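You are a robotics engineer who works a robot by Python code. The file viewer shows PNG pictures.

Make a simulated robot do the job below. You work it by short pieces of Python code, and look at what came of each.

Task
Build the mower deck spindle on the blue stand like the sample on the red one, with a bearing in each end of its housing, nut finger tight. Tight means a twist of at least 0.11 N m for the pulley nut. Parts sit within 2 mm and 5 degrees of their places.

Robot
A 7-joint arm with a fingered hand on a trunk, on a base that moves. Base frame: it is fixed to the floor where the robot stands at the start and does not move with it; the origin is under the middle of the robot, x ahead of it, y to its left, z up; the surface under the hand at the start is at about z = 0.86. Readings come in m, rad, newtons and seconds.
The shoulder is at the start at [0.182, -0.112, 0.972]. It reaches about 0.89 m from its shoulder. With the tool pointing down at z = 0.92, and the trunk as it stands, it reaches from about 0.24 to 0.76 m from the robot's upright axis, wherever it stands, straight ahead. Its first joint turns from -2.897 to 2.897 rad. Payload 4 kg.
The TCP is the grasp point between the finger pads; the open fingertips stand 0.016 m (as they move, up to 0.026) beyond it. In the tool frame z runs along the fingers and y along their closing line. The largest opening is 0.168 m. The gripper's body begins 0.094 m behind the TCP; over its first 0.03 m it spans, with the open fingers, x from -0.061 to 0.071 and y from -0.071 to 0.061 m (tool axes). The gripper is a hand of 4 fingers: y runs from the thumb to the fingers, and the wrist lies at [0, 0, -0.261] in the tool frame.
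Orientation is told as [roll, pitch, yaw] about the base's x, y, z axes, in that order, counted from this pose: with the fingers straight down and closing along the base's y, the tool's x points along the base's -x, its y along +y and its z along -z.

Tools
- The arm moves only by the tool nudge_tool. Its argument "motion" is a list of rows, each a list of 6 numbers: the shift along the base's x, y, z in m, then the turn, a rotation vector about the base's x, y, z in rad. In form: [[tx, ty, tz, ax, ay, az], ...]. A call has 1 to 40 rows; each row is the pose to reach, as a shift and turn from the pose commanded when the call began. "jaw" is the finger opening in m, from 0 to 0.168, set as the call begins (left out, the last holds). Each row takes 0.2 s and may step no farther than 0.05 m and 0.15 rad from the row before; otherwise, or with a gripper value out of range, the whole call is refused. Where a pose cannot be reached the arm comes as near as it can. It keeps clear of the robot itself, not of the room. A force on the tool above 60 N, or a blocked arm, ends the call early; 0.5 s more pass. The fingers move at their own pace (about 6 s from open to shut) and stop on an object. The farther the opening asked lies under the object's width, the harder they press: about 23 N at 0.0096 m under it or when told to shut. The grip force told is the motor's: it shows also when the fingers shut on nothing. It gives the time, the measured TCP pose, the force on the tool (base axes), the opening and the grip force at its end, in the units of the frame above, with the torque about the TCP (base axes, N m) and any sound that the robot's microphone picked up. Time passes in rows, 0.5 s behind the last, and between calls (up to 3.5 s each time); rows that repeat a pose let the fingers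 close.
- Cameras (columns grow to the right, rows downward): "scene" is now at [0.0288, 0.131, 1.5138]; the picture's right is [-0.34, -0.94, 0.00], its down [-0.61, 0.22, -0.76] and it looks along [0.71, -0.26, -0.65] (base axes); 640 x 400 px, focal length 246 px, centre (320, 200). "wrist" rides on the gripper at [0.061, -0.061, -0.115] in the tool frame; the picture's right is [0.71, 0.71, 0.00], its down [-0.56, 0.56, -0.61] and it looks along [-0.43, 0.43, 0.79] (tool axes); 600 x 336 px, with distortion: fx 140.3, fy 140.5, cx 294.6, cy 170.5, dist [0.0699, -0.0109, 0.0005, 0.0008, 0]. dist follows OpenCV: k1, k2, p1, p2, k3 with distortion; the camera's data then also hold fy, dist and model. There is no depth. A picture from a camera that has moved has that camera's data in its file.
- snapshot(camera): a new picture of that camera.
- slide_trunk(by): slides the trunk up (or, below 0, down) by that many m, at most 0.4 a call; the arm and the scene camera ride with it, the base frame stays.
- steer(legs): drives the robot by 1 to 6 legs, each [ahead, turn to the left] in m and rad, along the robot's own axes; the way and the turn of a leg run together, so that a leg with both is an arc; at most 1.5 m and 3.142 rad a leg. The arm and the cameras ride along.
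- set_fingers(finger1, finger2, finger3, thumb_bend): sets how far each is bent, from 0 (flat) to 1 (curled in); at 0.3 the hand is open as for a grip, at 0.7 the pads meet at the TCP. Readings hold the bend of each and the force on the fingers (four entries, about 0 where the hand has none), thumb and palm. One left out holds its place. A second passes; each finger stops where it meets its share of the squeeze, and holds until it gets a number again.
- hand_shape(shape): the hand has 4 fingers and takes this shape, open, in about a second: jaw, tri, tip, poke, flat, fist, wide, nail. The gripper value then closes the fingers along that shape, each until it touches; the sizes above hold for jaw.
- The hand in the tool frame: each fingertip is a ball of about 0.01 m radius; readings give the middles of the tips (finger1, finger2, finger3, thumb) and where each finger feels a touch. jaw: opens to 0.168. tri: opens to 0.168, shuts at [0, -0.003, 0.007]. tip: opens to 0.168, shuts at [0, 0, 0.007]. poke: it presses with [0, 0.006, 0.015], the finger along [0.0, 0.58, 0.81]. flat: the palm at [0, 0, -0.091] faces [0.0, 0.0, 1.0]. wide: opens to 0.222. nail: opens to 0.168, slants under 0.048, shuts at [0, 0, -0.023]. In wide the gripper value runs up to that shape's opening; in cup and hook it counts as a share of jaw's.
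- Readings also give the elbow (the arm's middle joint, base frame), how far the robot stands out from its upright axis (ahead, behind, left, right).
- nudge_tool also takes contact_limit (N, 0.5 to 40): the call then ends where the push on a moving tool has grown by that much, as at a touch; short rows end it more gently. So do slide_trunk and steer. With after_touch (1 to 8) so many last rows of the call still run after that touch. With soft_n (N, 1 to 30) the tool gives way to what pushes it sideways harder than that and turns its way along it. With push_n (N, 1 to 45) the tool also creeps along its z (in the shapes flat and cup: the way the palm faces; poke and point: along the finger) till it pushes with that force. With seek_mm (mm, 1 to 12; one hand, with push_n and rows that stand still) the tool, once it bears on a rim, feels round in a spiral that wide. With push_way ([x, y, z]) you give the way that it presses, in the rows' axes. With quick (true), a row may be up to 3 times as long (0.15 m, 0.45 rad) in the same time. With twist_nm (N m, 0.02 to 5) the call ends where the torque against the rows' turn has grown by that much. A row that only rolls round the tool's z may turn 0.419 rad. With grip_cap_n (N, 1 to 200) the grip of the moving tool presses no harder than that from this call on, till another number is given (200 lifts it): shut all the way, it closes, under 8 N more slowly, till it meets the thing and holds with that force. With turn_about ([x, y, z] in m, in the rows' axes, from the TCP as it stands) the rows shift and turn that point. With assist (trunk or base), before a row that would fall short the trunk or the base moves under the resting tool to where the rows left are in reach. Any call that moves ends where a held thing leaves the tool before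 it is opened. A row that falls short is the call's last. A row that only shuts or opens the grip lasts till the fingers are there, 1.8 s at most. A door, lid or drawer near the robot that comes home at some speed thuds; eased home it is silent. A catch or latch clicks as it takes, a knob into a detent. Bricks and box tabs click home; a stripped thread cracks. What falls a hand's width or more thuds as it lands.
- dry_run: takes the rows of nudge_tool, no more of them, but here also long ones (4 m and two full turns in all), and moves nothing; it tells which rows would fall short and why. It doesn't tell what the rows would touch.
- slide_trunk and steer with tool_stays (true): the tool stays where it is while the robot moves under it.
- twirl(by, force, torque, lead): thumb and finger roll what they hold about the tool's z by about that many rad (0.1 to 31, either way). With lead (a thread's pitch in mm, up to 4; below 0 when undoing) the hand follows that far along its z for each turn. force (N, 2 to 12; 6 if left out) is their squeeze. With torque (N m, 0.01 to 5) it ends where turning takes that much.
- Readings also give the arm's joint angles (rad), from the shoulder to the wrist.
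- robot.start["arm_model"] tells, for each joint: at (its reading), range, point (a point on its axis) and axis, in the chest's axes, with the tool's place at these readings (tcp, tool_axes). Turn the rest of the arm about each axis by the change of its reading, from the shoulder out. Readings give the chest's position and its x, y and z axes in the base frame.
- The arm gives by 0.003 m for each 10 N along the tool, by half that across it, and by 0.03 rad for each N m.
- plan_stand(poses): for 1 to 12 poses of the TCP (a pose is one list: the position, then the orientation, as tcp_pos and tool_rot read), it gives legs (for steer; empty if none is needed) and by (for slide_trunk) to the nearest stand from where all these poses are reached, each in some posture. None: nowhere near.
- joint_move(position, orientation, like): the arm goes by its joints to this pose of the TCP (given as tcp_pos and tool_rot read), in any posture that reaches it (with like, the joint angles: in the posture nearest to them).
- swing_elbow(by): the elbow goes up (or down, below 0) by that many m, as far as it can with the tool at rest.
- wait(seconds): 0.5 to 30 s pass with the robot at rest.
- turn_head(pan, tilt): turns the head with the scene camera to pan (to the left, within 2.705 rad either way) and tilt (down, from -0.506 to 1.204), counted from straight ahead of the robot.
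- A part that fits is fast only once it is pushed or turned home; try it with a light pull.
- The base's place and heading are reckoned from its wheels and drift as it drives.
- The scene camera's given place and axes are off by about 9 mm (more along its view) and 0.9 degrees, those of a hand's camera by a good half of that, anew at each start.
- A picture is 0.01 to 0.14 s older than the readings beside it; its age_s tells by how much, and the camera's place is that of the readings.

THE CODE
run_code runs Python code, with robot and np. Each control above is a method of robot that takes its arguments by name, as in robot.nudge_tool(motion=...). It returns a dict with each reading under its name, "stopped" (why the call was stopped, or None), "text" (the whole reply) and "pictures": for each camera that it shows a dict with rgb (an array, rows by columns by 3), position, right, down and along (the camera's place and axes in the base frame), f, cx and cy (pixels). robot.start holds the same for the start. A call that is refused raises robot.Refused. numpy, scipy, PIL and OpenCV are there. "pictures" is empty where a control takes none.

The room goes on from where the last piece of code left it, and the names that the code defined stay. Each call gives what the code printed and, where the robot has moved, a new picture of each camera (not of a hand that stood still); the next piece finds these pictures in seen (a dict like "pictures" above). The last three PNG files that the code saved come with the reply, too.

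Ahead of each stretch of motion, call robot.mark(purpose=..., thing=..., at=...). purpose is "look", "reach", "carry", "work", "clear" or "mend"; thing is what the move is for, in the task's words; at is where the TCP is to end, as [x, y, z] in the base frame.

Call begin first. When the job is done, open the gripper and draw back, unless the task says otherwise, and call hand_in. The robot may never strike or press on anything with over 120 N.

Request:
begin()

```text
The code runs in /workdir/runs/start0.
t: 0.0
tcp_pos: [0.4083, -0.2065, 1.1278]
tool_rot: [0.0, 0.001, 0.0]
contact_force: [0.2, 0.2, 0.8]
wrist_torque: [0.02, 0.04, 0.0]
opening: 0.1679
grasp_force: 0.0
shape: jaw
bend: [0.3, 0.3, 0.3, 0.3]
finger forces: [0.0, 0.0, 0.0, 0.0, 0.0, 0.0]
fingertips: [[0.0936, 0.0, 0.0071], [-0.0003, 0.0926, 0.0072], [-0.0929, 0.0004, 0.0066], [-0.0003, -0.0939, 0.0073]]
joint angles: [0.742, -0.347, -0.265, 1.703, 0.0, 1.703, -1.965]
elbow: [0.153, -0.0994, 1.3137]
trunk travel left (down, up): [-0.536, 0.054]
robot x, y, heading: [0.0022, 0.0038, 0.002]
stands out: [0.513, 0.255, 0.267, 0.311]
chest position: [0.0008, 0.0006, 1.0515]
chest axes: [[1.0, 0.0, 0.0], [0.0, 1.0, 0.0], [0.0, 0.0, 1.0]]
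head pan, tilt: [-0.346, 0.707]
at 0 s; pictures: scene, wrist
```

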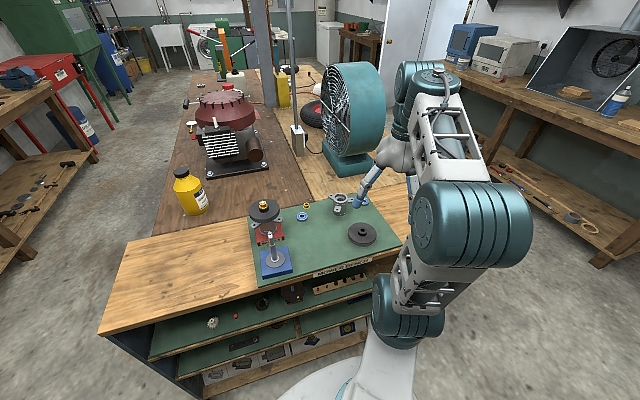

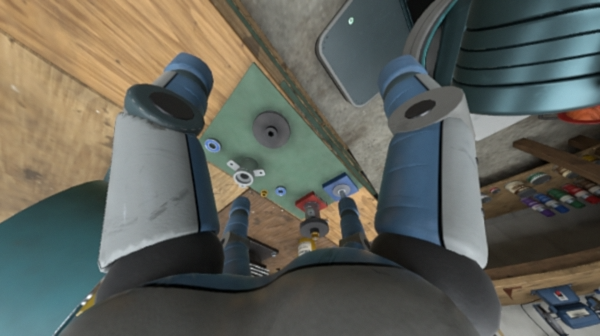

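```python
from PIL import Image
import cv2, json
s=robot.start
print(s.keys())
print(s['arm_model'])
for c,p in s['pictures'].items():
    print(c,{k:(v if k!='rgb' else v.shape) for k,v in p.items()})
def crop(p,box,sc,name):
    im=Image.fromarray(p['rgb'] if isinstance(p,dict) else p).crop(box)
    im=im.resize((int(im.width*sc),int(im.height*sc)),Image.BICUBIC); im.save(name)
crop(s['pictures']['scene'],(235,175,415,295),7,'a.png')
crop(s['pictures']['wrist'],(190,90,380,260),6,'b.png')
```

```text
dict_keys(['stopped', 'text', 't', 'tcp_pos', 'tool_rot', 'contact_force', 'wrist_torque', 'opening', 'grasp_force', 'shape', 'bend', 'finger forces', 'fingertips', 'joint angles', 'elbow', 'trunk travel left (down, up)', 'robot x, y, heading', 'stands out', 'chest position', 'chest axes', 'head pan, tilt', 'pictures', 'arm_model'])
{'at': [0.74176, -0.34784, -0.26599, 1.70414, 0.0, 1.70362, -1.96472], 'range': [[-2.86234, 2.86234], [-2.35619, 2.35619], [-1.46608, 2.05949], [0.03491, 2.56563], [-1.46608, 1.46608], [-2.00713, 2.00713], [-3.00197, 3.00197]], 'point': [[0.06, 0.0, -0.1597], [0.1824, -0.1121, -0.0797], [0.1824, -0.1121, 0.0001], [0.1507, -0.099, 0.2626], [0.3399, -0.1776, 0.3262], [0.4085, -0.2061, 0.3361], [0.4085, -0.2061, 0.2661]], 'axis': [[0.0, 0.0, -1.0], [0.0, 0.0, -1.0], [0.3838, 0.9234, 0.0], [0.3838, 0.9234, 0.0], [0.1222, -0.0508, -0.9912], [0.3838, 0.9234, 0.0], [0.0, 0.0, -1.0]], 'slides': [False, False, False, False, False, False, False], 'tcp': [0.4085, -0.2061, 0.0753], 'tool_axes': [[-1.0, 0.0, 0.0], [0.0, 1.0, 0.0], [0.0, 0.0, -1.0]]}
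scene {'position': array([0.0288, 0.131 , 1.5138]), 'right': array([-0.3391, -0.9408,  0.    ]), 'down': array([-0.6115,  0.2204, -0.7599]), 'along': array([ 0.7149, -0.2577, -0.65  ]), 'f': 246.5, 'cx': 320.0, 'cy': 200.0, 'age_s': 0.047, 'rgb': (400, 640, 3)}
wrist {'position': array([ 0.3487, -0.265 ,  1.2437]), 'right': array([-0.7063,  0.7079, -0.    ]), 'down': array([0.5581, 0.5569, 0.6152]), 'along': array([ 0.4355,  0.4346, -0.7884]), 'f': 140.3, 'cx': 294.6, 'cy': 170.5, 'fy': 140.5, 'dist': array([ 0.0699, -0.0109,  0.0005,  0.0008,  0.    ]), 'model': 'radial', 'age_s': 0.031, 'rgb': (336, 600, 3)}
at 0 s; pictures: a.png, b.png
```

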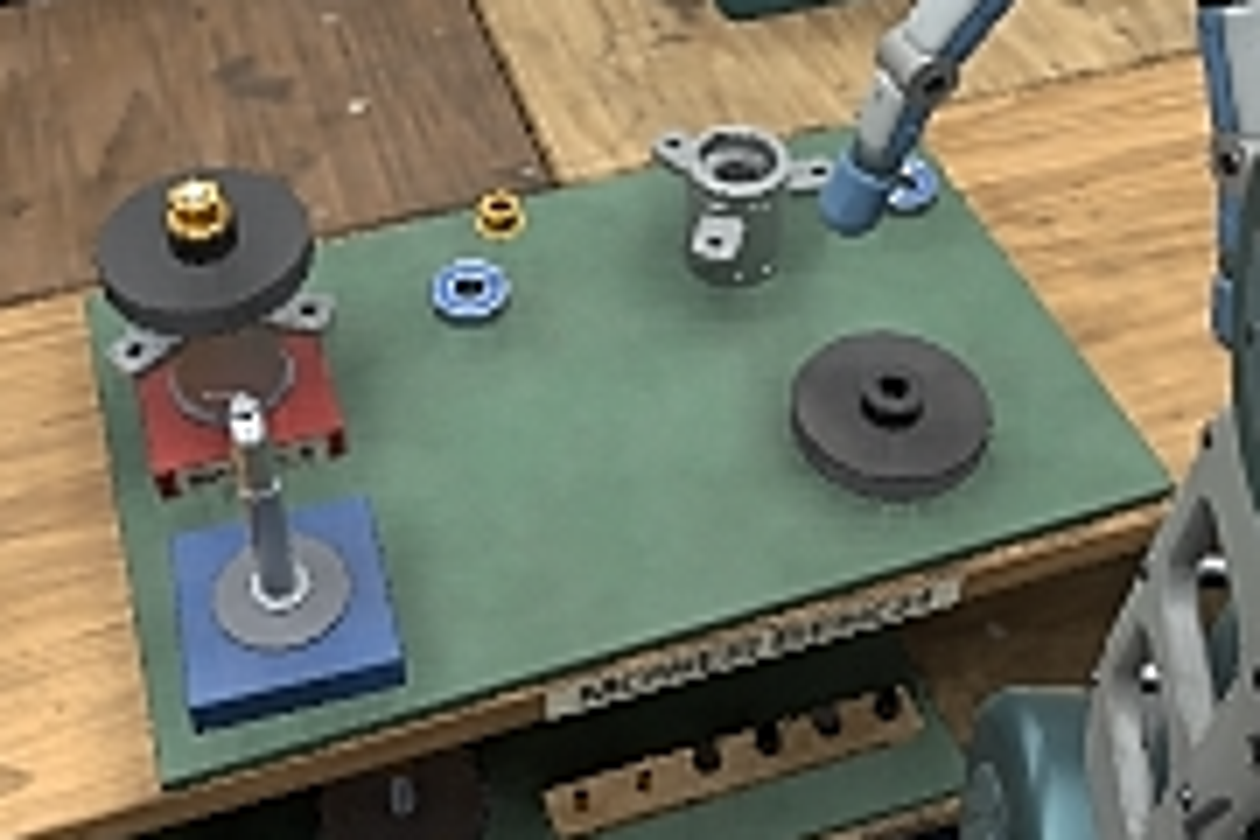

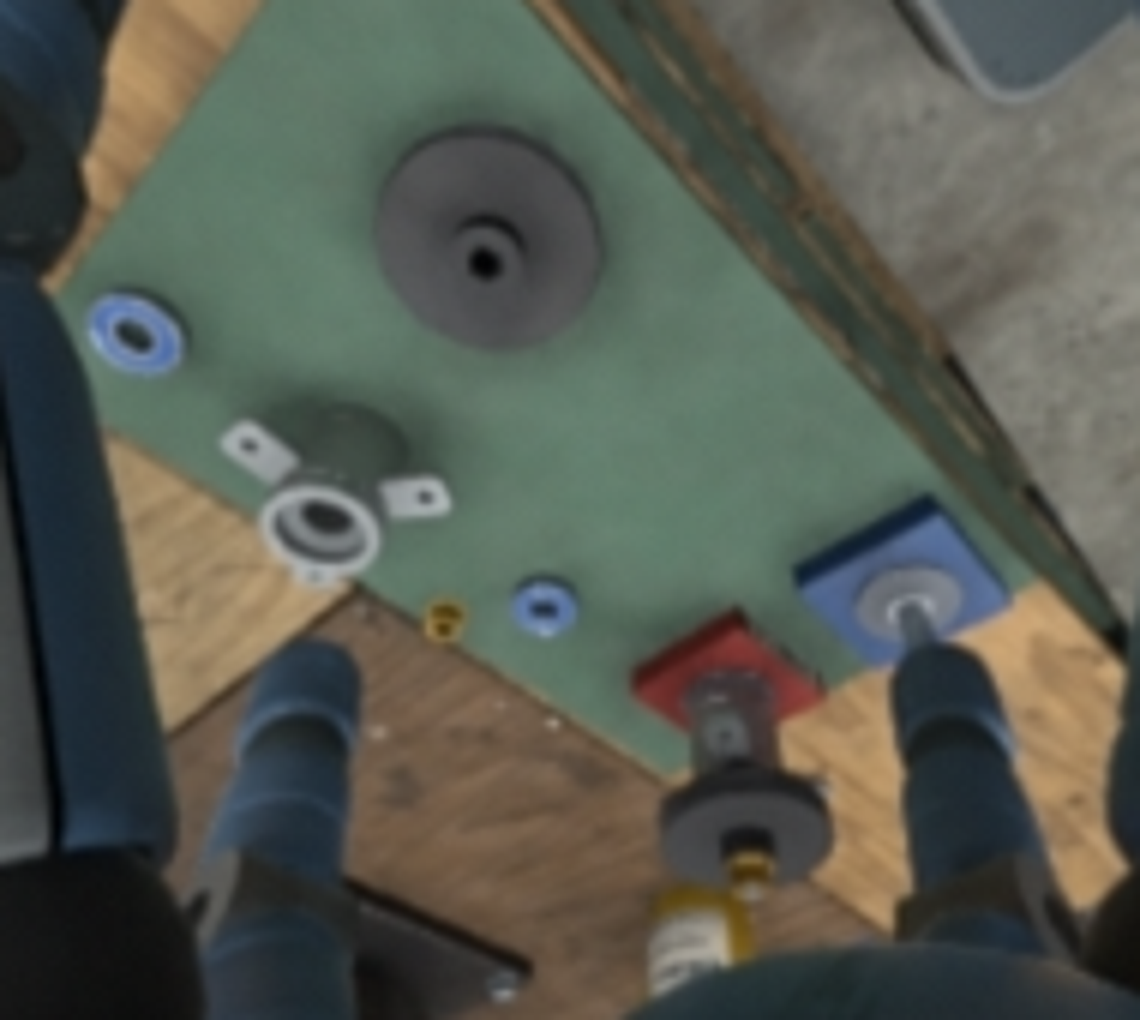

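```python
from scipy.spatial.transform import Rotation as Rot
np.set_printoptions(precision=4,suppress=True,linewidth=160)
def KD(p):
    K=np.array([[p['f'],0,p['cx']],[0,p.get('fy',p['f']),p['cy']],[0,0,1.]])
    return K,np.array(p.get('dist',np.zeros(5)),float)
def Rc(p): return np.array([p['right'],p['down'],p['along']]).T
def ray(p,uv):
    K,D=KD(p)
    n=cv2.undistortPointsIter(np.array([[uv]],float),K,D,None,None,(3,100,1e-10))[0,0]
    d=Rc(p)@np.array([n[0],n[1],1.]); return np.array(p['position']),d/np.linalg.norm(d)
def onz(p,uv,z):
    o,d=ray(p,uv); return o+d*(z-o[2])/d[2]
def proj(p,X):
    K,D=KD(p); X=np.atleast_2d(X).astype(float)
    Xc=(X-p['position'])@Rc(p)
    return cv2.projectPoints(Xc,np.zeros(3),np.zeros(3),K,D)[0][:,0]
def tri(obs):
    A=np.zeros((3,3));b=np.zeros(3);rs=[]
    for p,uv in obs:
        o,d=ray(p,uv);M=np.eye(3)-np.outer(d,d);A+=M;b+=M@o;rs.append((o,M))
    X=np.linalg.solve(A,b); return X,[np.linalg.norm(M@(X-o)) for o,M in rs]
S0=s['pictures']['scene'];W0=s['pictures']['wrist']
sa=lambda x,y:(235+x/7-.5,175+y/7-.5)
wb=lambda x,y:(190+x/6-.5,90+y/6-.5)
for n,a,b in [('pulley hub',(892,387),(484,262)),('housing top',(738,158),(320,528)),('nut',(500,205),(444,625)),('b1',(470,287),(544,609)),('b2',(906,182),(135,335)),('blue base',(280,592),(908,606)),('sample nut',(195,192),(752,888)),('blue corner',(405,655),(938,510)),('blue corner2',(368,497),(800,585)),('mat',(915,125),(52,295))]:
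    print(n,tri([(S0,sa(*a)),(W0,wb(*b))]))
sn=robot.snapshot(camera='scene'); print(np.abs(sn['pictures']['scene']['rgb'].astype(int)-S0['rgb']).mean())
```

```text
pulley hub (array([ 0.5098, -0.1995,  0.8899]), [np.float64(0.00845421769158561), np.float64(0.008454217691585551)])
housing top (array([ 0.661 , -0.1775,  0.9233]), [np.float64(0.005370718168532334), np.float64(0.00537071816853237)])
nut (array([ 0.7245, -0.0629,  0.8722]), [np.float64(0.004852269790024111), np.float64(0.004852269790023869)])
b1 (array([ 0.6661, -0.0282,  0.874 ]), [np.float64(0.004358575166413631), np.float64(0.004358575166413905)])
b2 (array([ 0.6752, -0.2941,  0.8603]), [np.float64(0.006388803511804807), np.float64(0.006388803511804899)])
blue base (array([0.4929, 0.107 , 0.8959]), [np.float64(0.003611772710515909), np.float64(0.003611772710515843)])
sample nut (array([0.6268, 0.1037, 1.0139]), [np.float64(0.00232325223005122), np.float64(0.0023232522300510863)])
blue corner (array([0.4443, 0.0631, 0.8912]), [np.float64(0.006536005293021792), np.float64(0.0065360052930217025)])
blue corner2 (array([0.5332, 0.0577, 0.8886]), [np.float64(0.006107270171254965), np.float64(0.006107270171254931)])
mat (array([ 0.7071, -0.328 ,  0.8533]), [np.float64(0.021799005274507694), np.float64(0.02179900527450777)])
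0.9150221354166667
at 0 s; pictures: none, as the robot has not moved
```

```python
def avg(cam,n=6):
    ps=[robot.snapshot(camera=cam)['pictures'][cam] for _ in range(n)]
    p=dict(ps[-1]); p['f32']=np.mean([q['rgb'].astype(np.float32) for q in ps],0); p['rgb']=p['f32'].round().astype(np.uint8); return p
S0a=avg('scene');W0a=avg('wrist')
def crop(p,box,sc,name,gamma=1.0,pts=None,curves=None):
    a=p['rgb'] if isinstance(p,dict) else p
    a=(255*(a/255.)**gamma).astype(np.uint8)
    im=Image.fromarray(a).crop(box)
    im=np.array(im.resize((int(im.width*sc),int(im.height*sc)),Image.LANCZOS))
    T=lambda q:(np.array(q)+.5-np.array(box[:2]))*sc-.5
    if pts is not None:
        for q in pts:
            cv2.drawMarker(im,tuple(int(round(v)) for v in T(q)),(255,0,0),cv2.MARKER_CROSS,9,1)
    if curves is not None:
        for c in curves:
            cv2.polylines(im,[np.round(T(c)*16).astype(np.int32)],False,(255,40,40),1,cv2.LINE_AA,4)
    Image.fromarray(im).save(name)
crop(S0a,(240,192,305,285),12,'a.png',0.8)
crop(S0a,(290,185,385,252),13,'b.png',0.8)
for uv in [(322,150),(338,178),(375,165),(360,140)]: print(onz(S0,uv,0.86))
crop(W0a,(0,0,600,336),2.2,'c.png',0.8)
print(robot.snapshot(camera='scene')['text'])
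```

```text
[ 1.1313 -0.2778  0.86  ]
[ 0.8651 -0.2576  0.86  ]
[ 0.9045 -0.4707  0.86  ]
[ 1.1658 -0.5214  0.86  ]
taken
at 0 s; pictures: a.png, b.png, c.png
```

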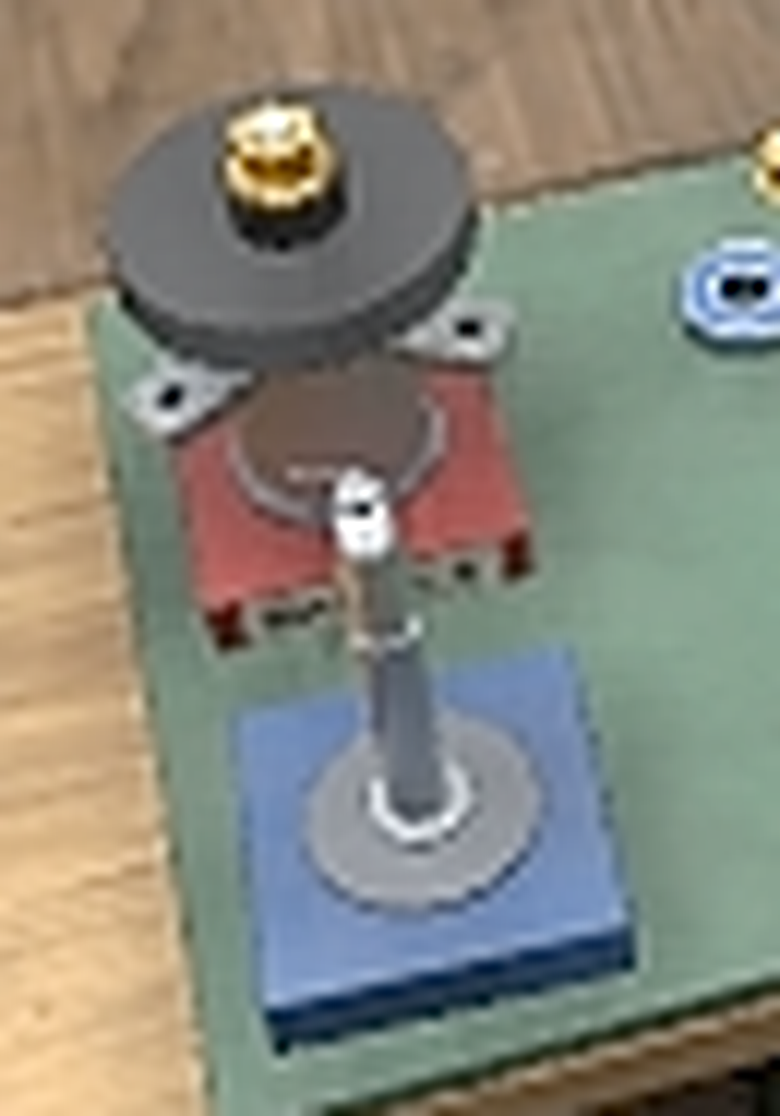

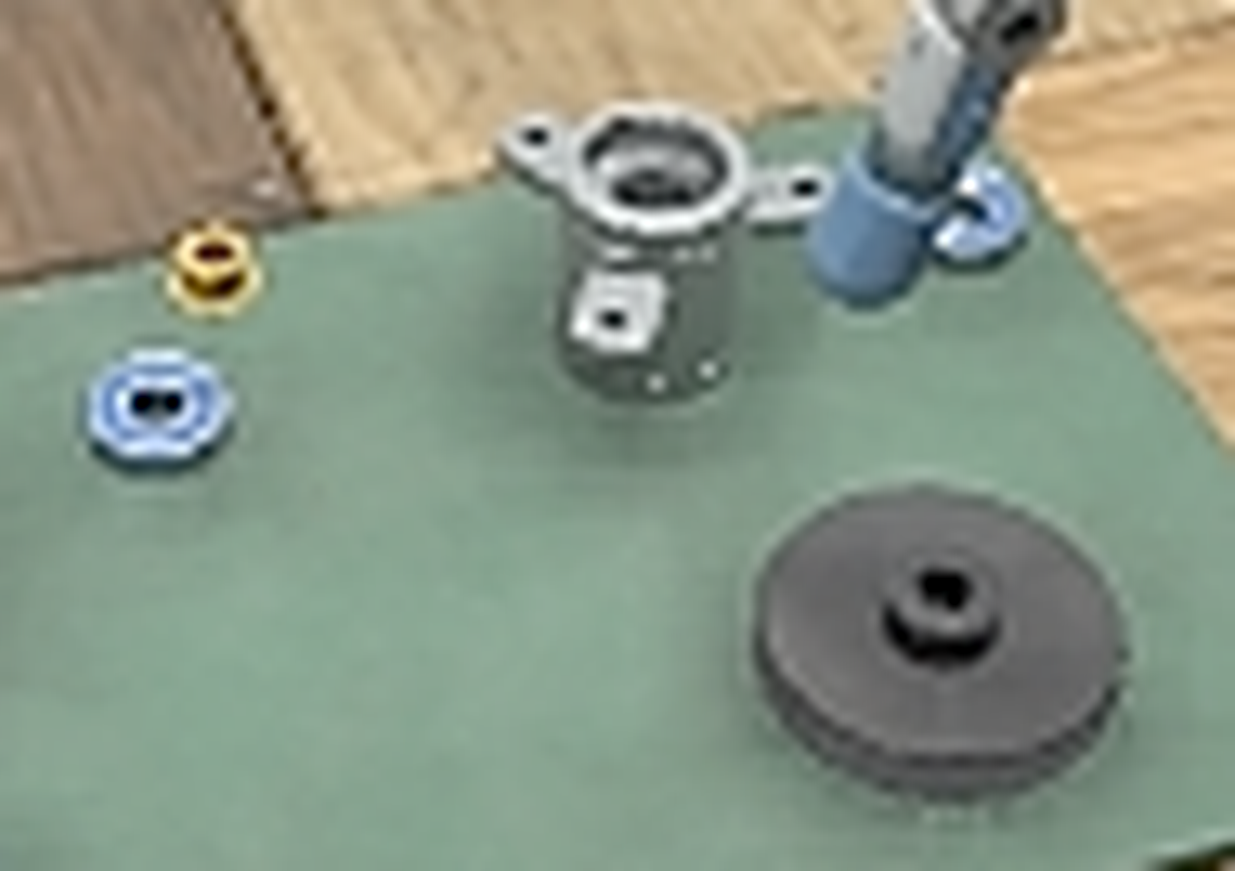

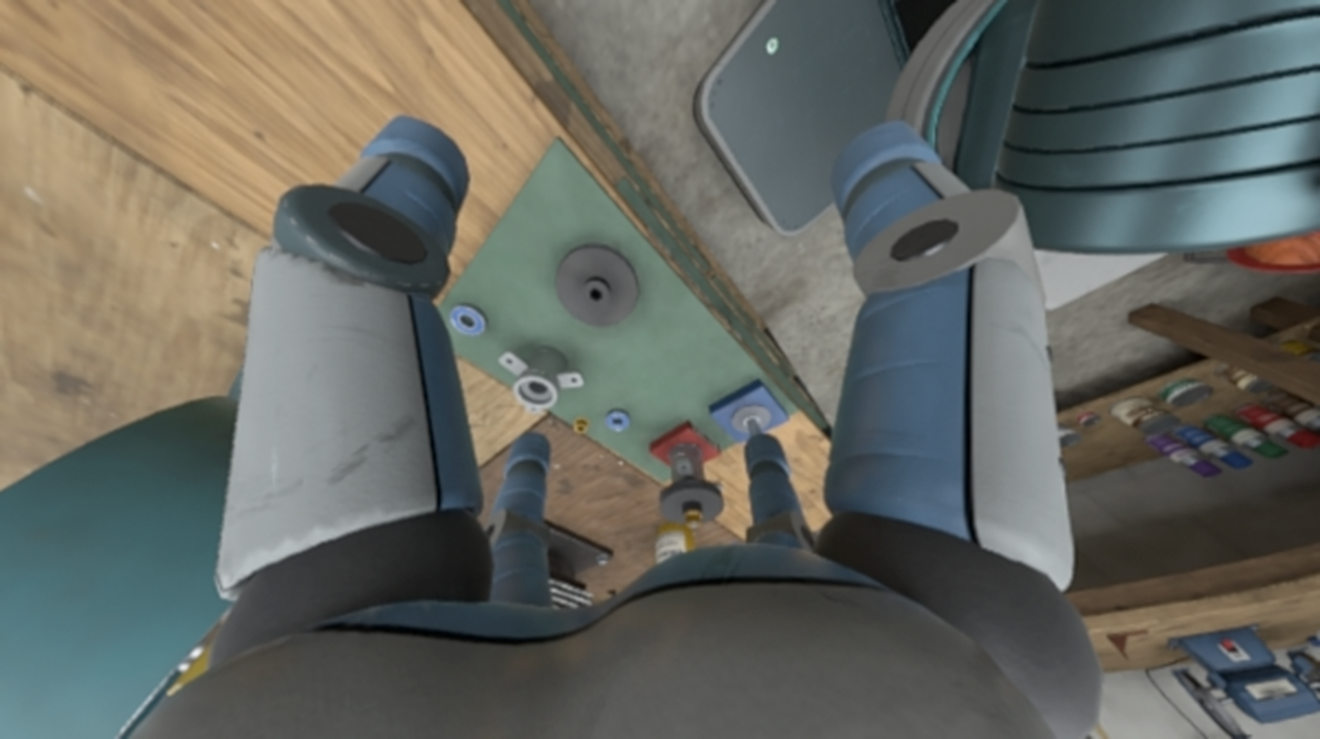

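```python
from scipy.interpolate import PchipInterpolator, CubicSpline
R0=np.diag([-1.,1,-1])
def toolR(r): return Rot.from_euler('xyz',r['tool_rot']).as_matrix()@R0
last=s
cmd={'p':np.array(s['tcp_pos'],float),'yaw':0.0}
views=[]
def show(r):
    print({k:(np.round(r[k],4).tolist() if not isinstance(r[k],(str,type(None))) else r[k]) for k in ['stopped','t','tcp_pos','tool_rot','contact_force','wrist_torque','opening','grasp_force','finger forces','fingertips','joint angles','robot x, y, heading','chest position'] if k in r})
def path(pts,yaw=None,step=0.035,ystep=0.12):
    P=np.array([cmd['p']]+[np.array(q,float) for q in pts]); dy=0 if yaw is None else yaw-cmd['yaw']
    d=np.r_[0,np.cumsum(np.linalg.norm(np.diff(P,axis=0),axis=1)+1e-9)]
    f=PchipInterpolator(d,P); uu=np.linspace(0,d[-1],400); Q=f(uu); L=np.r_[0,np.cumsum(np.linalg.norm(np.diff(Q,axis=0),axis=1)+1e-12)]
    n=int(min(40,max(2,np.ceil(1.35*L[-1]/step),np.ceil(1.35*abs(dy)/ystep))))
    t=np.arange(1,n+1)/n; e=0.3*t+0.7*(3*t**2-2*t**3)
    return [list(f(np.interp(x*L[-1],L,uu))-P[0])+[0,0,dy*x] for x in e]
def go(pts,yaw=None,step=0.035,hold=0,verbose=True,**kw):
    global last
    if np.ndim(pts)==1: pts=[pts]
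    rows=path(pts,yaw,step); rows+= [rows[-1]]*hold
    rows=[[float(v) for v in q] for q in rows]
    r=robot.nudge_tool(motion=rows,**kw); last=r
    if r['stopped'] is None and 'push_n' not in kw and 'soft_n' not in kw:
        cmd['p']=np.array(pts[-1],float)
        if yaw is not None: cmd['yaw']=yaw
    else:
        cmd['p']=np.array(r['tcp_pos'],float); cmd['yaw']=r['tool_rot'][2]
    if verbose: print(r['text'])
    return r
def keep(name,n=3):
    p=avg('wrist',n); p['tcp']=np.array(last['tcp_pos']); p['R']=toolR(last); p['name']=name; p['tips']=np.array(last['fingertips']); views.append(p); return p
W0a.update(tcp=np.array(s['tcp_pos']),R=toolR(s),name='start',tips=np.array(s['fingertips'])); views.append(W0a)
print(robot.dry_run(motion=[[0.13,0.13,-0.09,0,0,0.4],[0.258,0.178,-0.17,0,0,0.6],[0.258,0.178,-0.25,0,0,0.6],[0.085,0.313,-0.07,0,0,0.78],[0.085,0.313,-0.21,0,0,0.78]])['text'])
robot.mark(purpose='reach',thing='lower bearing',at=[0.666,-0.028,0.885])
r=go([0.54,-0.085,1.045],yaw=0.35,jaw=0.07)
v=keep('mid1'); crop(v,(100,20,500,300),3.2,'a.png',0.8)
```

```text
every row is in reach
fingertips at the last pose, as now bent (base frame): [[0.427, 0.041, 0.91], [0.428, 0.173, 0.91], [0.56, 0.172, 0.91], [0.559, 0.041, 0.91]]
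t: 2.1
tcp_pos: [0.5403, -0.0832, 1.0444]
tool_rot: [-0.004, -0.002, 0.352]
contact_force: [-0.4, 0.2, 0.3]
wrist_torque: [0.0, -0.01, 0.0]
opening: 0.0672
grasp_force: 0.0
shape: jaw
bend: [0.56, 0.56, 0.56, 0.54]
finger forces: [0.0, 0.0, 0.0, 0.1, 0.0, 0.1]
fingertips: [[0.0393, 0.0002, 0.0047], [0.0006, 0.04, 0.0056], [-0.0403, 0.0, 0.0051], [0.0006, -0.0414, 0.0059]]
joint angles: [0.476, -0.461, 0.031, 1.688, 0.026, 1.421, -1.963]
elbow: [0.253, -0.0792, 1.3137]
joints allow a turn about the tool's z of: [5.236, -1.047]
trunk travel left (down, up): [-0.536, 0.054]
robot x, y, heading: [0.0022, 0.0038, 0.002]
stands out: [0.624, 0.255, 0.267, 0.267]
chest position: [0.0005, 0.0005, 1.0515]
chest axes: [[1.0, 0.0, 0.0003], [0.0, 1.0, 0.0001], [-0.0003, -0.0001, 1.0]]
head pan, tilt: [-0.346, 0.707]
at 2 s; pictures: scene, wrist, a.png
```

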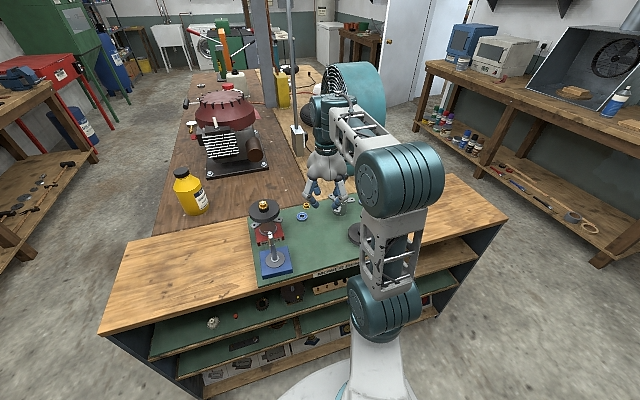

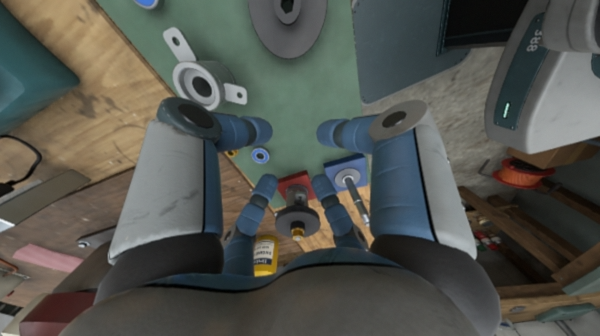

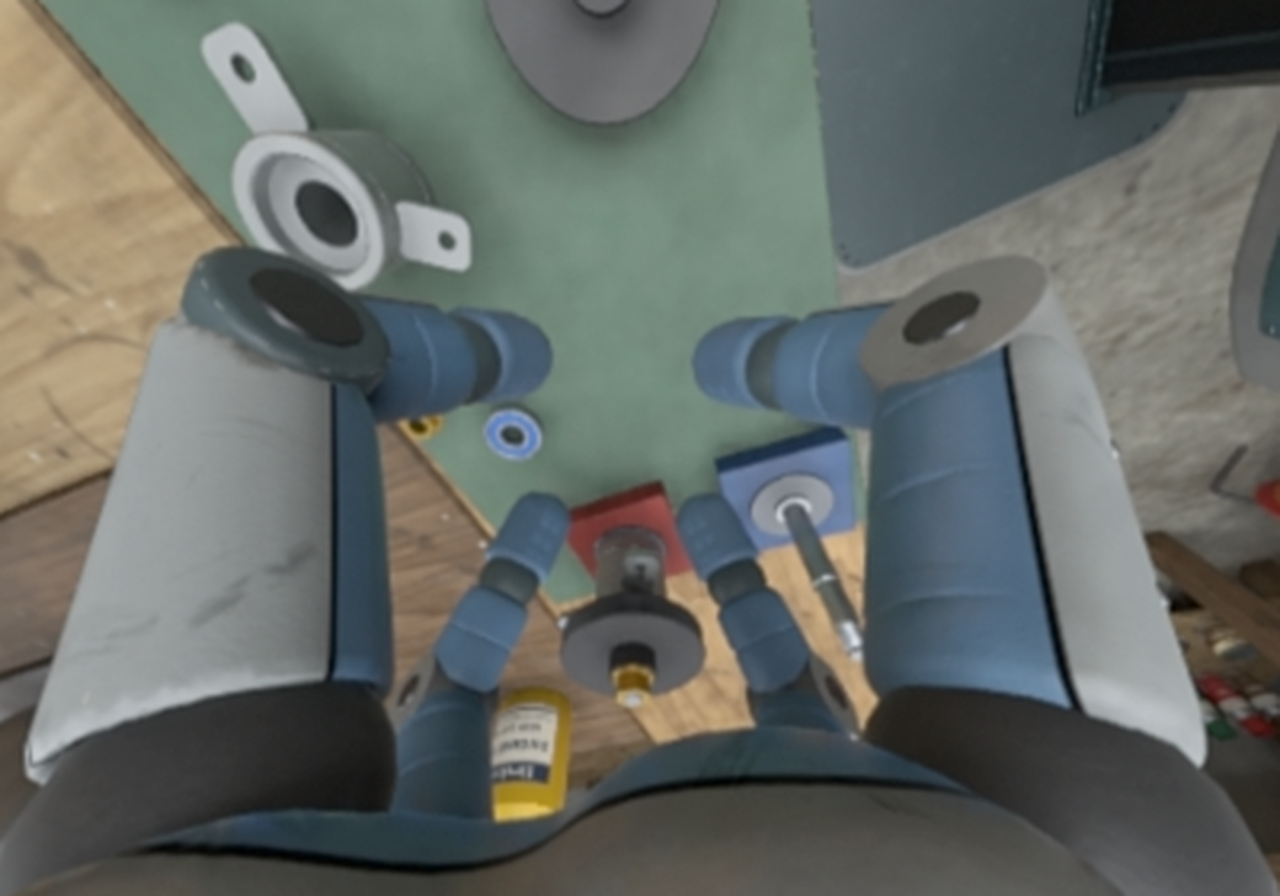

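```python
V1=views[-1]
crop(V1,(240,140,385,250),9,'a.png',0.8)
crop(V1,(125,0,335,125),6,'b.png',0.8)
S1=avg('scene'); crop(S1,(280,110,380,230),8,'c.png',0.8)
print(V1['position'],V1['tcp']+V1['R']@np.array([0.061,-0.061,-0.115]))
for v in views: print(v['R'].T@(v['position']-v['tcp']),'\n',v['R'].T@Rc(v))
c1=lambda x,y:(100+x/3.2-.5,20+y/3.2-.5)
for n,a,b in [('b1',(513,435),(544,609)),('blue base',(792,510),(908,606)),('sample top',(633,702),(752,890)),('housing top',(310,210),(320,528)),('ear1',(243,67),(248,445)),('ear2',(447,241),(427,496))]:
    print(n,tri([(V1,c1(*a)),(W0,wb(*b))]))
```

```text
[ 0.5036 -0.1599  1.1614] [ 0.5037 -0.1611  1.1595]
[ 0.0597 -0.0585 -0.1158] 
 [[ 0.7063 -0.5575 -0.4363]
 [ 0.7079  0.5569  0.4346]
 [ 0.0007 -0.6158  0.788 ]]
[ 0.0607 -0.0598 -0.1169] 
 [[ 0.7072 -0.5593 -0.4325]
 [ 0.707   0.5573  0.4353]
 [-0.0023 -0.6136  0.7896]]
b1 (array([ 0.6438, -0.0428,  0.8936]), [np.float64(0.0003191331335571349), np.float64(0.0003191331335573169)])
blue base (array([0.4844, 0.0917, 0.9082]), [np.float64(0.000596856724849321), np.float64(0.0005968567248492827)])
sample top (array([0.6118, 0.0855, 1.0257]), [np.float64(0.0010562508390870471), np.float64(0.0010562508390870823)])
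housing top (array([ 0.628 , -0.1863,  0.9501]), [np.float64(7.567706136853474e-05), np.float64(7.56770613686782e-05)])
ear1 (array([ 0.6256, -0.2301,  0.9305]), [np.float64(0.000835937572700508), np.float64(0.0008359375727005329)])
ear2 (array([ 0.5938, -0.1565,  0.9308]), [np.float64(0.00015823455997789775), np.float64(0.00015823455997784195)])
at 2 s; pictures: a.png, b.png, c.png
```

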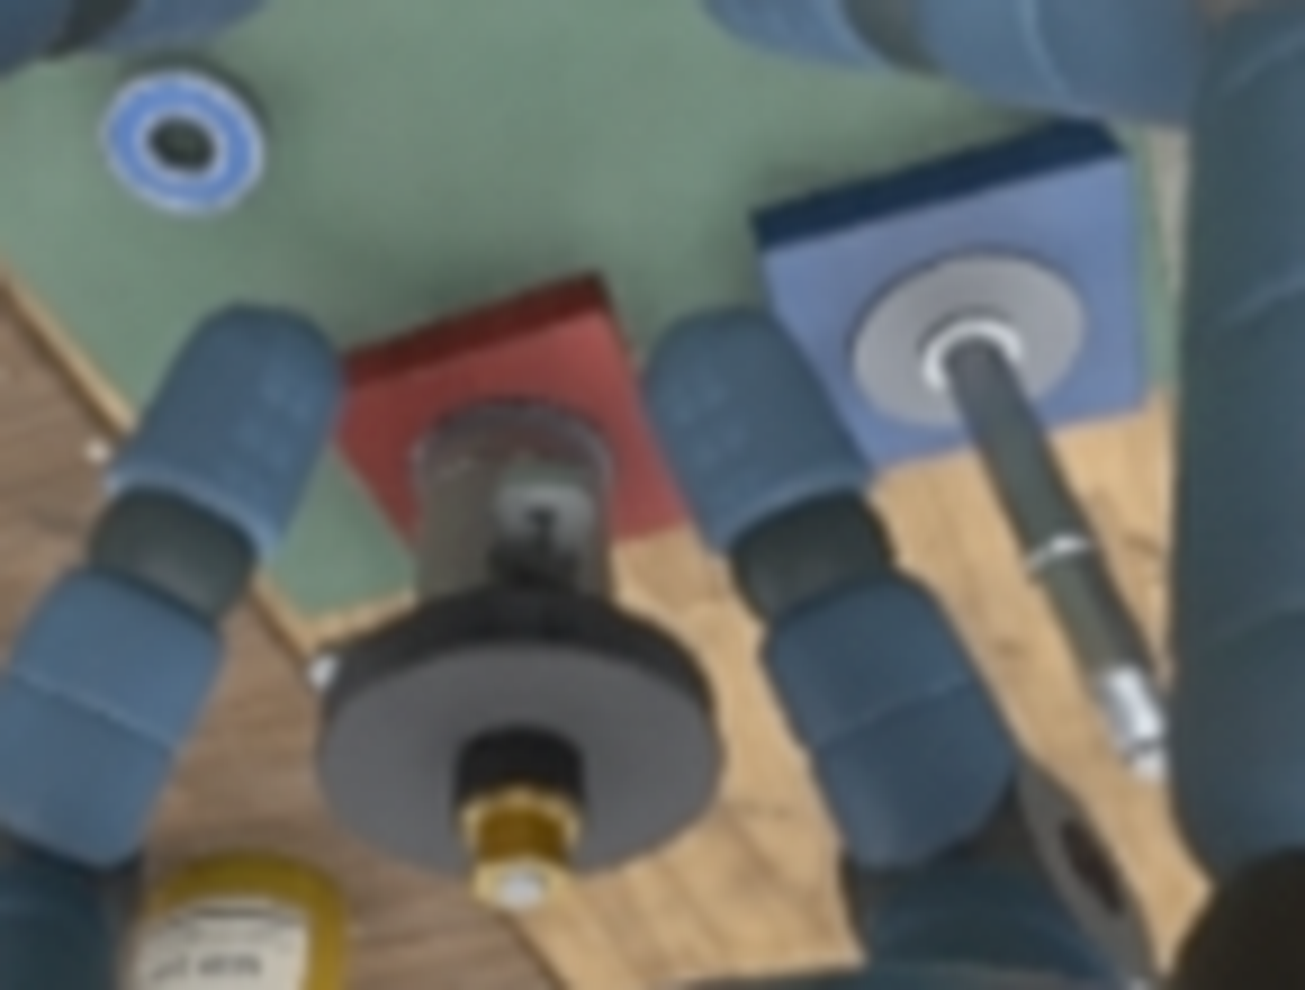

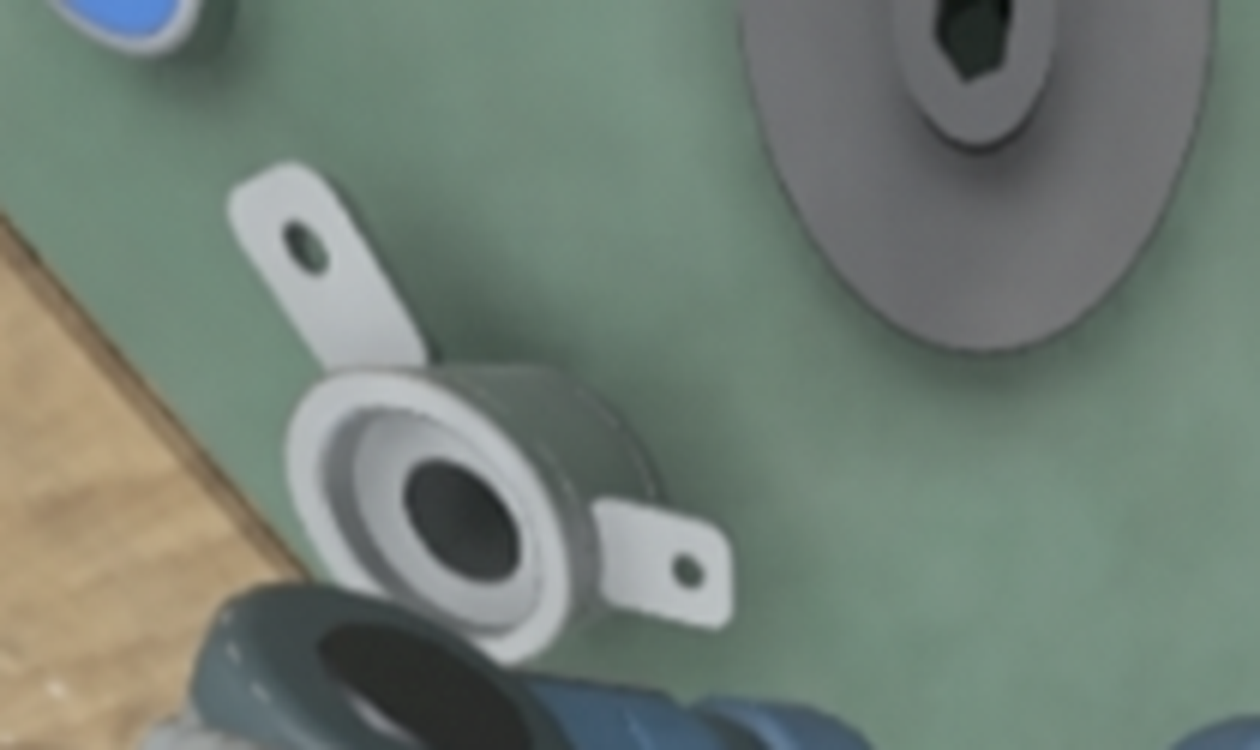

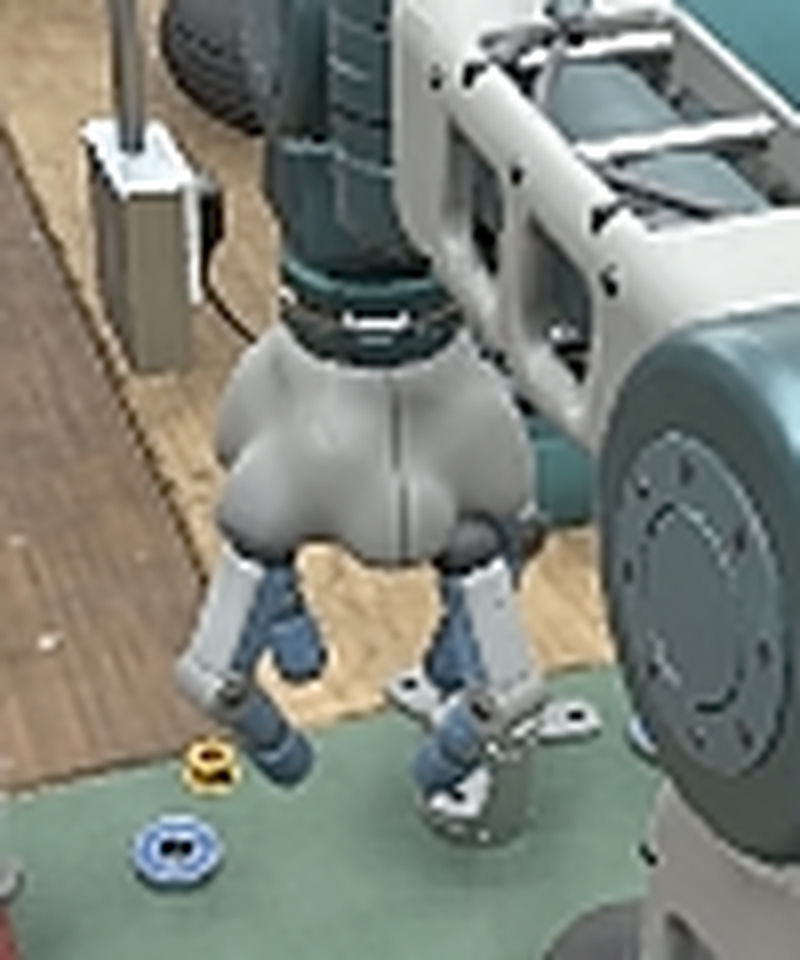

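```python
from scipy.optimize import least_squares
def ortho(p,z,xr=(0.35,1.0),yr=(-0.65,0.45),res=0.002):
    xs=np.arange(xr[1],xr[0],-res); ys=np.arange(yr[1],yr[0],-res)
    X,Y=np.meshgrid(xs,ys,indexing='ij'); P=np.c_[X.ravel(),Y.ravel(),np.full(X.size,z)]
    uv,ok=fproj(p,P,True)
    uv[~ok]=-10
    m=uv.reshape(X.shape+(2,)).astype(np.float32)
    return cv2.remap(p['rgb'],m[...,0],m[...,1],cv2.INTER_CUBIC),m
def fproj(p,X,flag=False):
    X=np.atleast_2d(X); Xc=(X-p['position'])@Rc(p); z=np.maximum(Xc[:,2],1e-4)
    x=Xc[:,0]/z;y=Xc[:,1]/z;r2=x*x+y*y
    k1,k2,p1,p2,k3=p.get('dist',np.zeros(5))
    g=1+k1*r2+k2*r2*r2
    xd=x*g+2*p1*x*y+p2*(r2+2*x*x); yd=y*g+p1*(r2+2*y*y)+2*p2*x*y
    uv=np.c_[p['f']*xd+p['cx'],p.get('fy',p['f'])*yd+p['cy']]
    return (uv,(Xc[:,2]>0.01)&(r2<5.5)) if flag else uv
ims=[ortho(p,0.865)[0] for p in (S0a,S1,W0a,V1)]
Image.fromarray(np.vstack([np.hstack(ims[:2]),np.hstack(ims[2:])])).resize((1650,975),Image.LANCZOS).save('a.png')
```

```text
at 2 s; pictures: a.png
```

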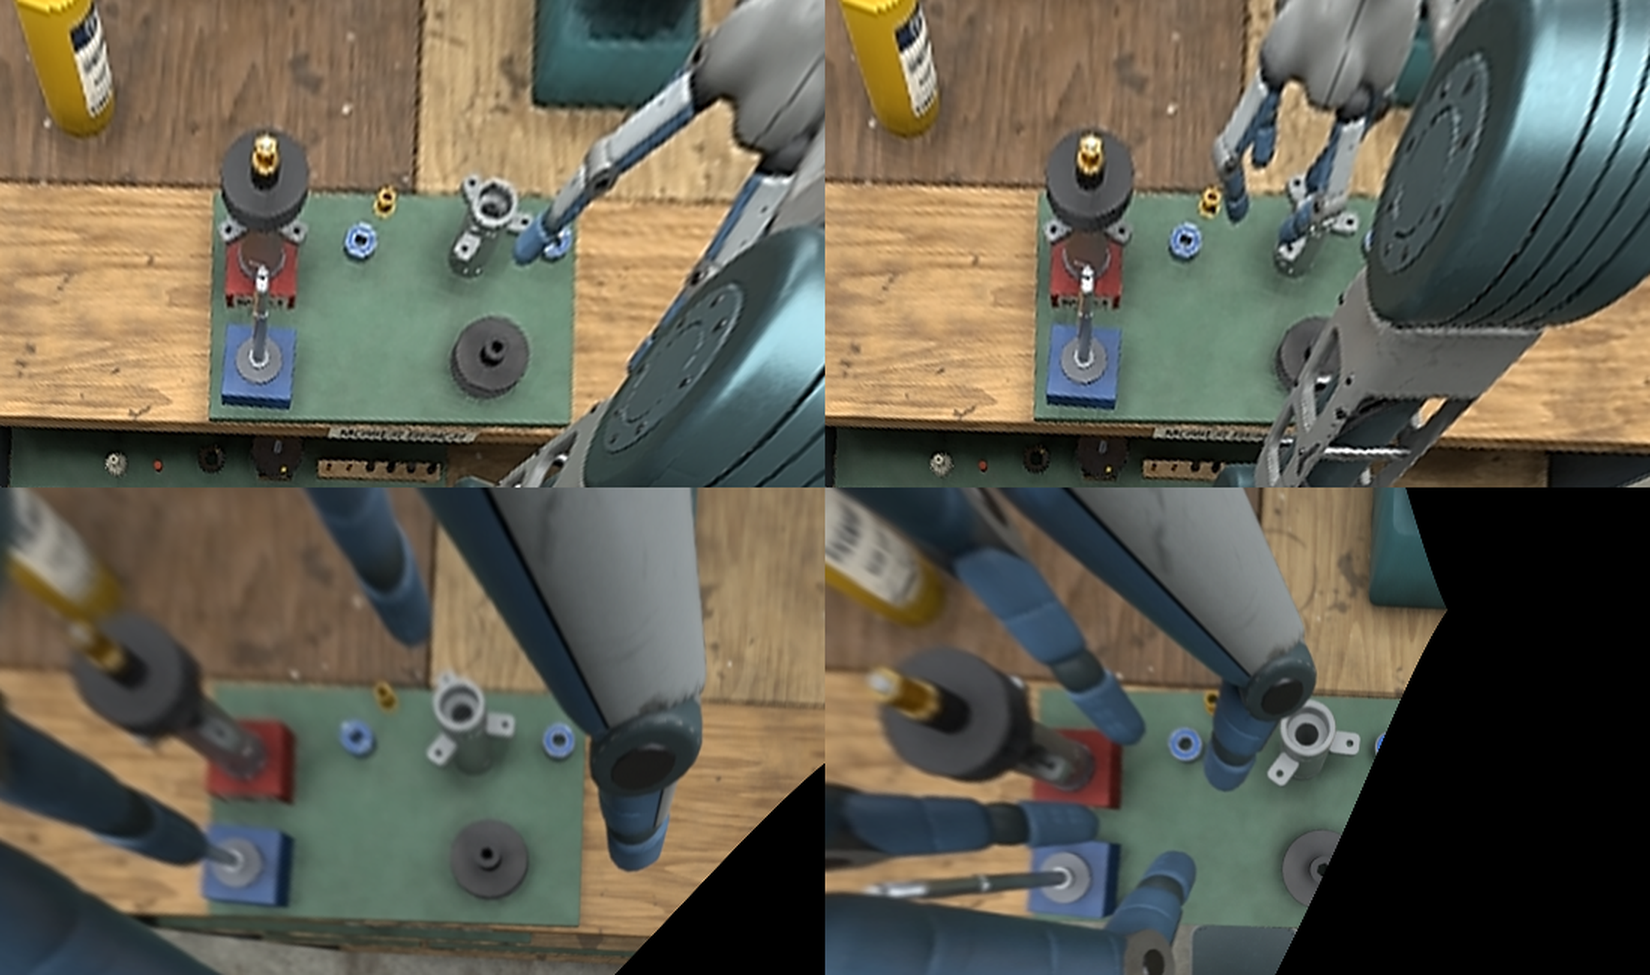

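```python
r=go([[0.62,-0.052,1.01],[0.655,-0.036,0.945]],yaw=0.65,jaw=0.062)
V2=keep('aboveb1'); crop(V2,(100,20,500,300),3.2,'a.png',0.8)
S2=avg('scene',3)
```

```text
t: 4.1
tcp_pos: [0.6558, -0.0334, 0.9445]
tool_rot: [0.005, 0.001, 0.653]
contact_force: [-0.8, -0.3, 0.4]
wrist_torque: [-0.04, 0.03, 0.01]
opening: 0.0617
grasp_force: 0.1
shape: jaw
bend: [0.55, 0.55, 0.55, 0.55]
finger forces: [0.0, 0.0, 0.0, 0.0, 0.0, 0.0]
fingertips: [[0.0393, -0.0002, 0.0074], [0.0, 0.0401, 0.0071], [-0.0397, 0.0002, 0.0069], [-0.0003, -0.0399, 0.0069]]
joint angles: [0.372, -0.426, 0.508, 1.389, -0.014, 1.246, -2.157]
elbow: [0.3719, -0.0514, 1.2651]
joints allow a turn about the tool's z of: [5.411, -0.873]
trunk travel left (down, up): [-0.536, 0.054]
robot x, y, heading: [0.0022, 0.0038, 0.002]
stands out: [0.729, 0.255, 0.267, 0.267]
chest position: [0.0007, 0.0007, 1.0515]
chest axes: [[1.0, 0.0, 0.0001], [0.0, 1.0, -0.0001], [-0.0001, 0.0001, 1.0]]
head pan, tilt: [-0.346, 0.707]
at 4 s; pictures: scene, wrist, a.png
```

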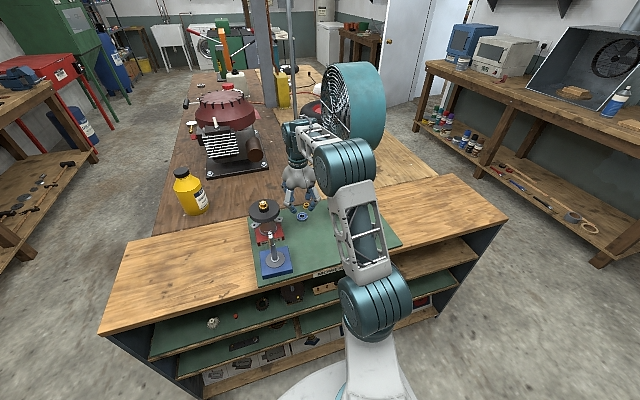

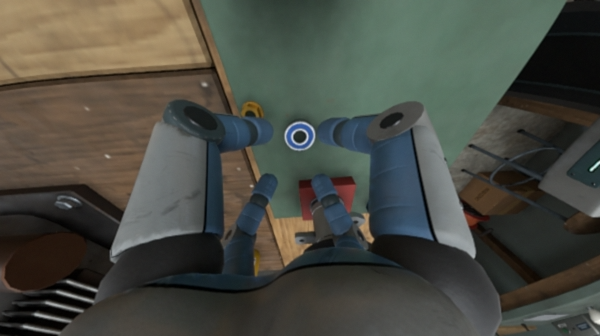

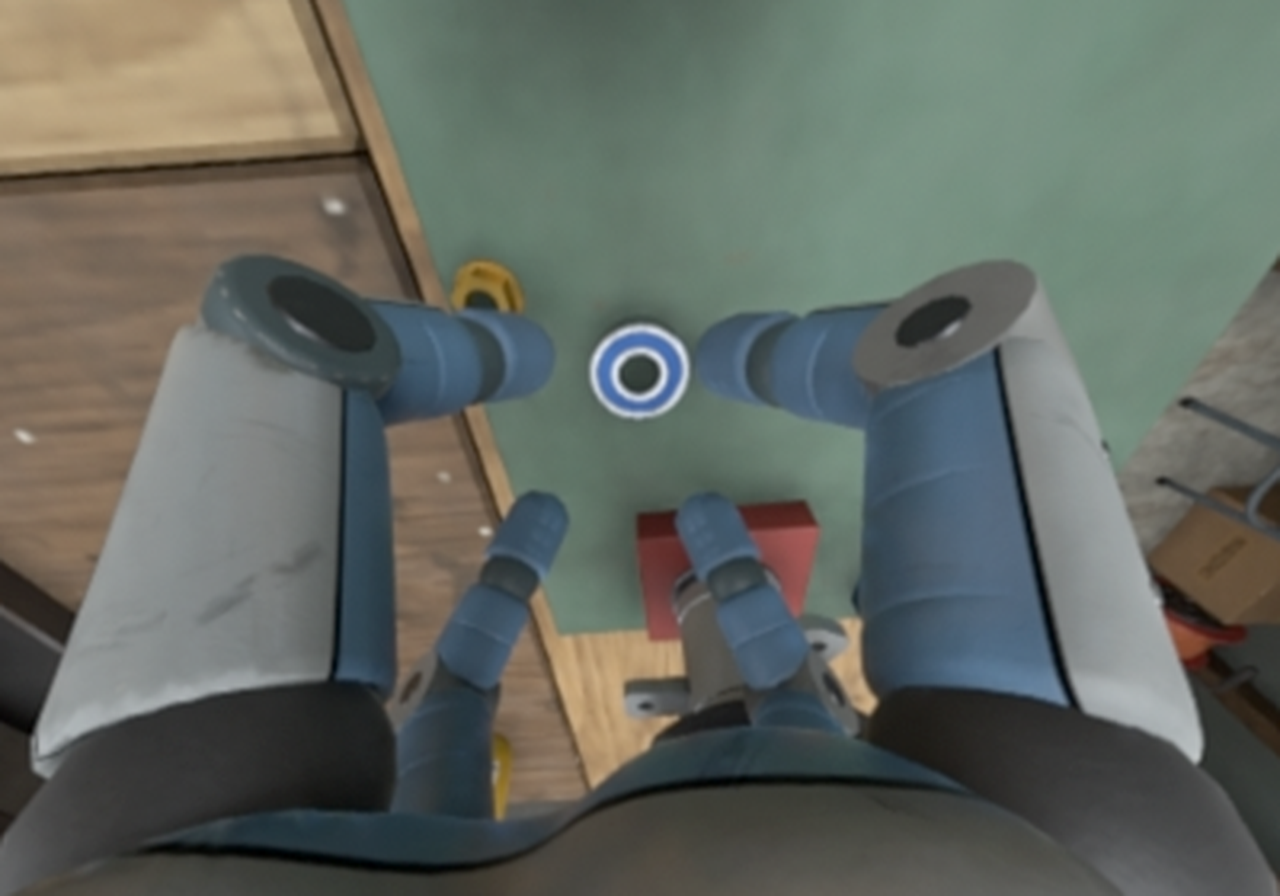

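```python
crop(V2,(225,90,385,260),7,'a.png',0.7)
crop(W0a,(225,150,375,250),9,'b.png',0.7)
crop(S2,(240,170,410,295),8,'c.png',0.8)
```

```text
at 4 s; pictures: a.png, b.png, c.png
```

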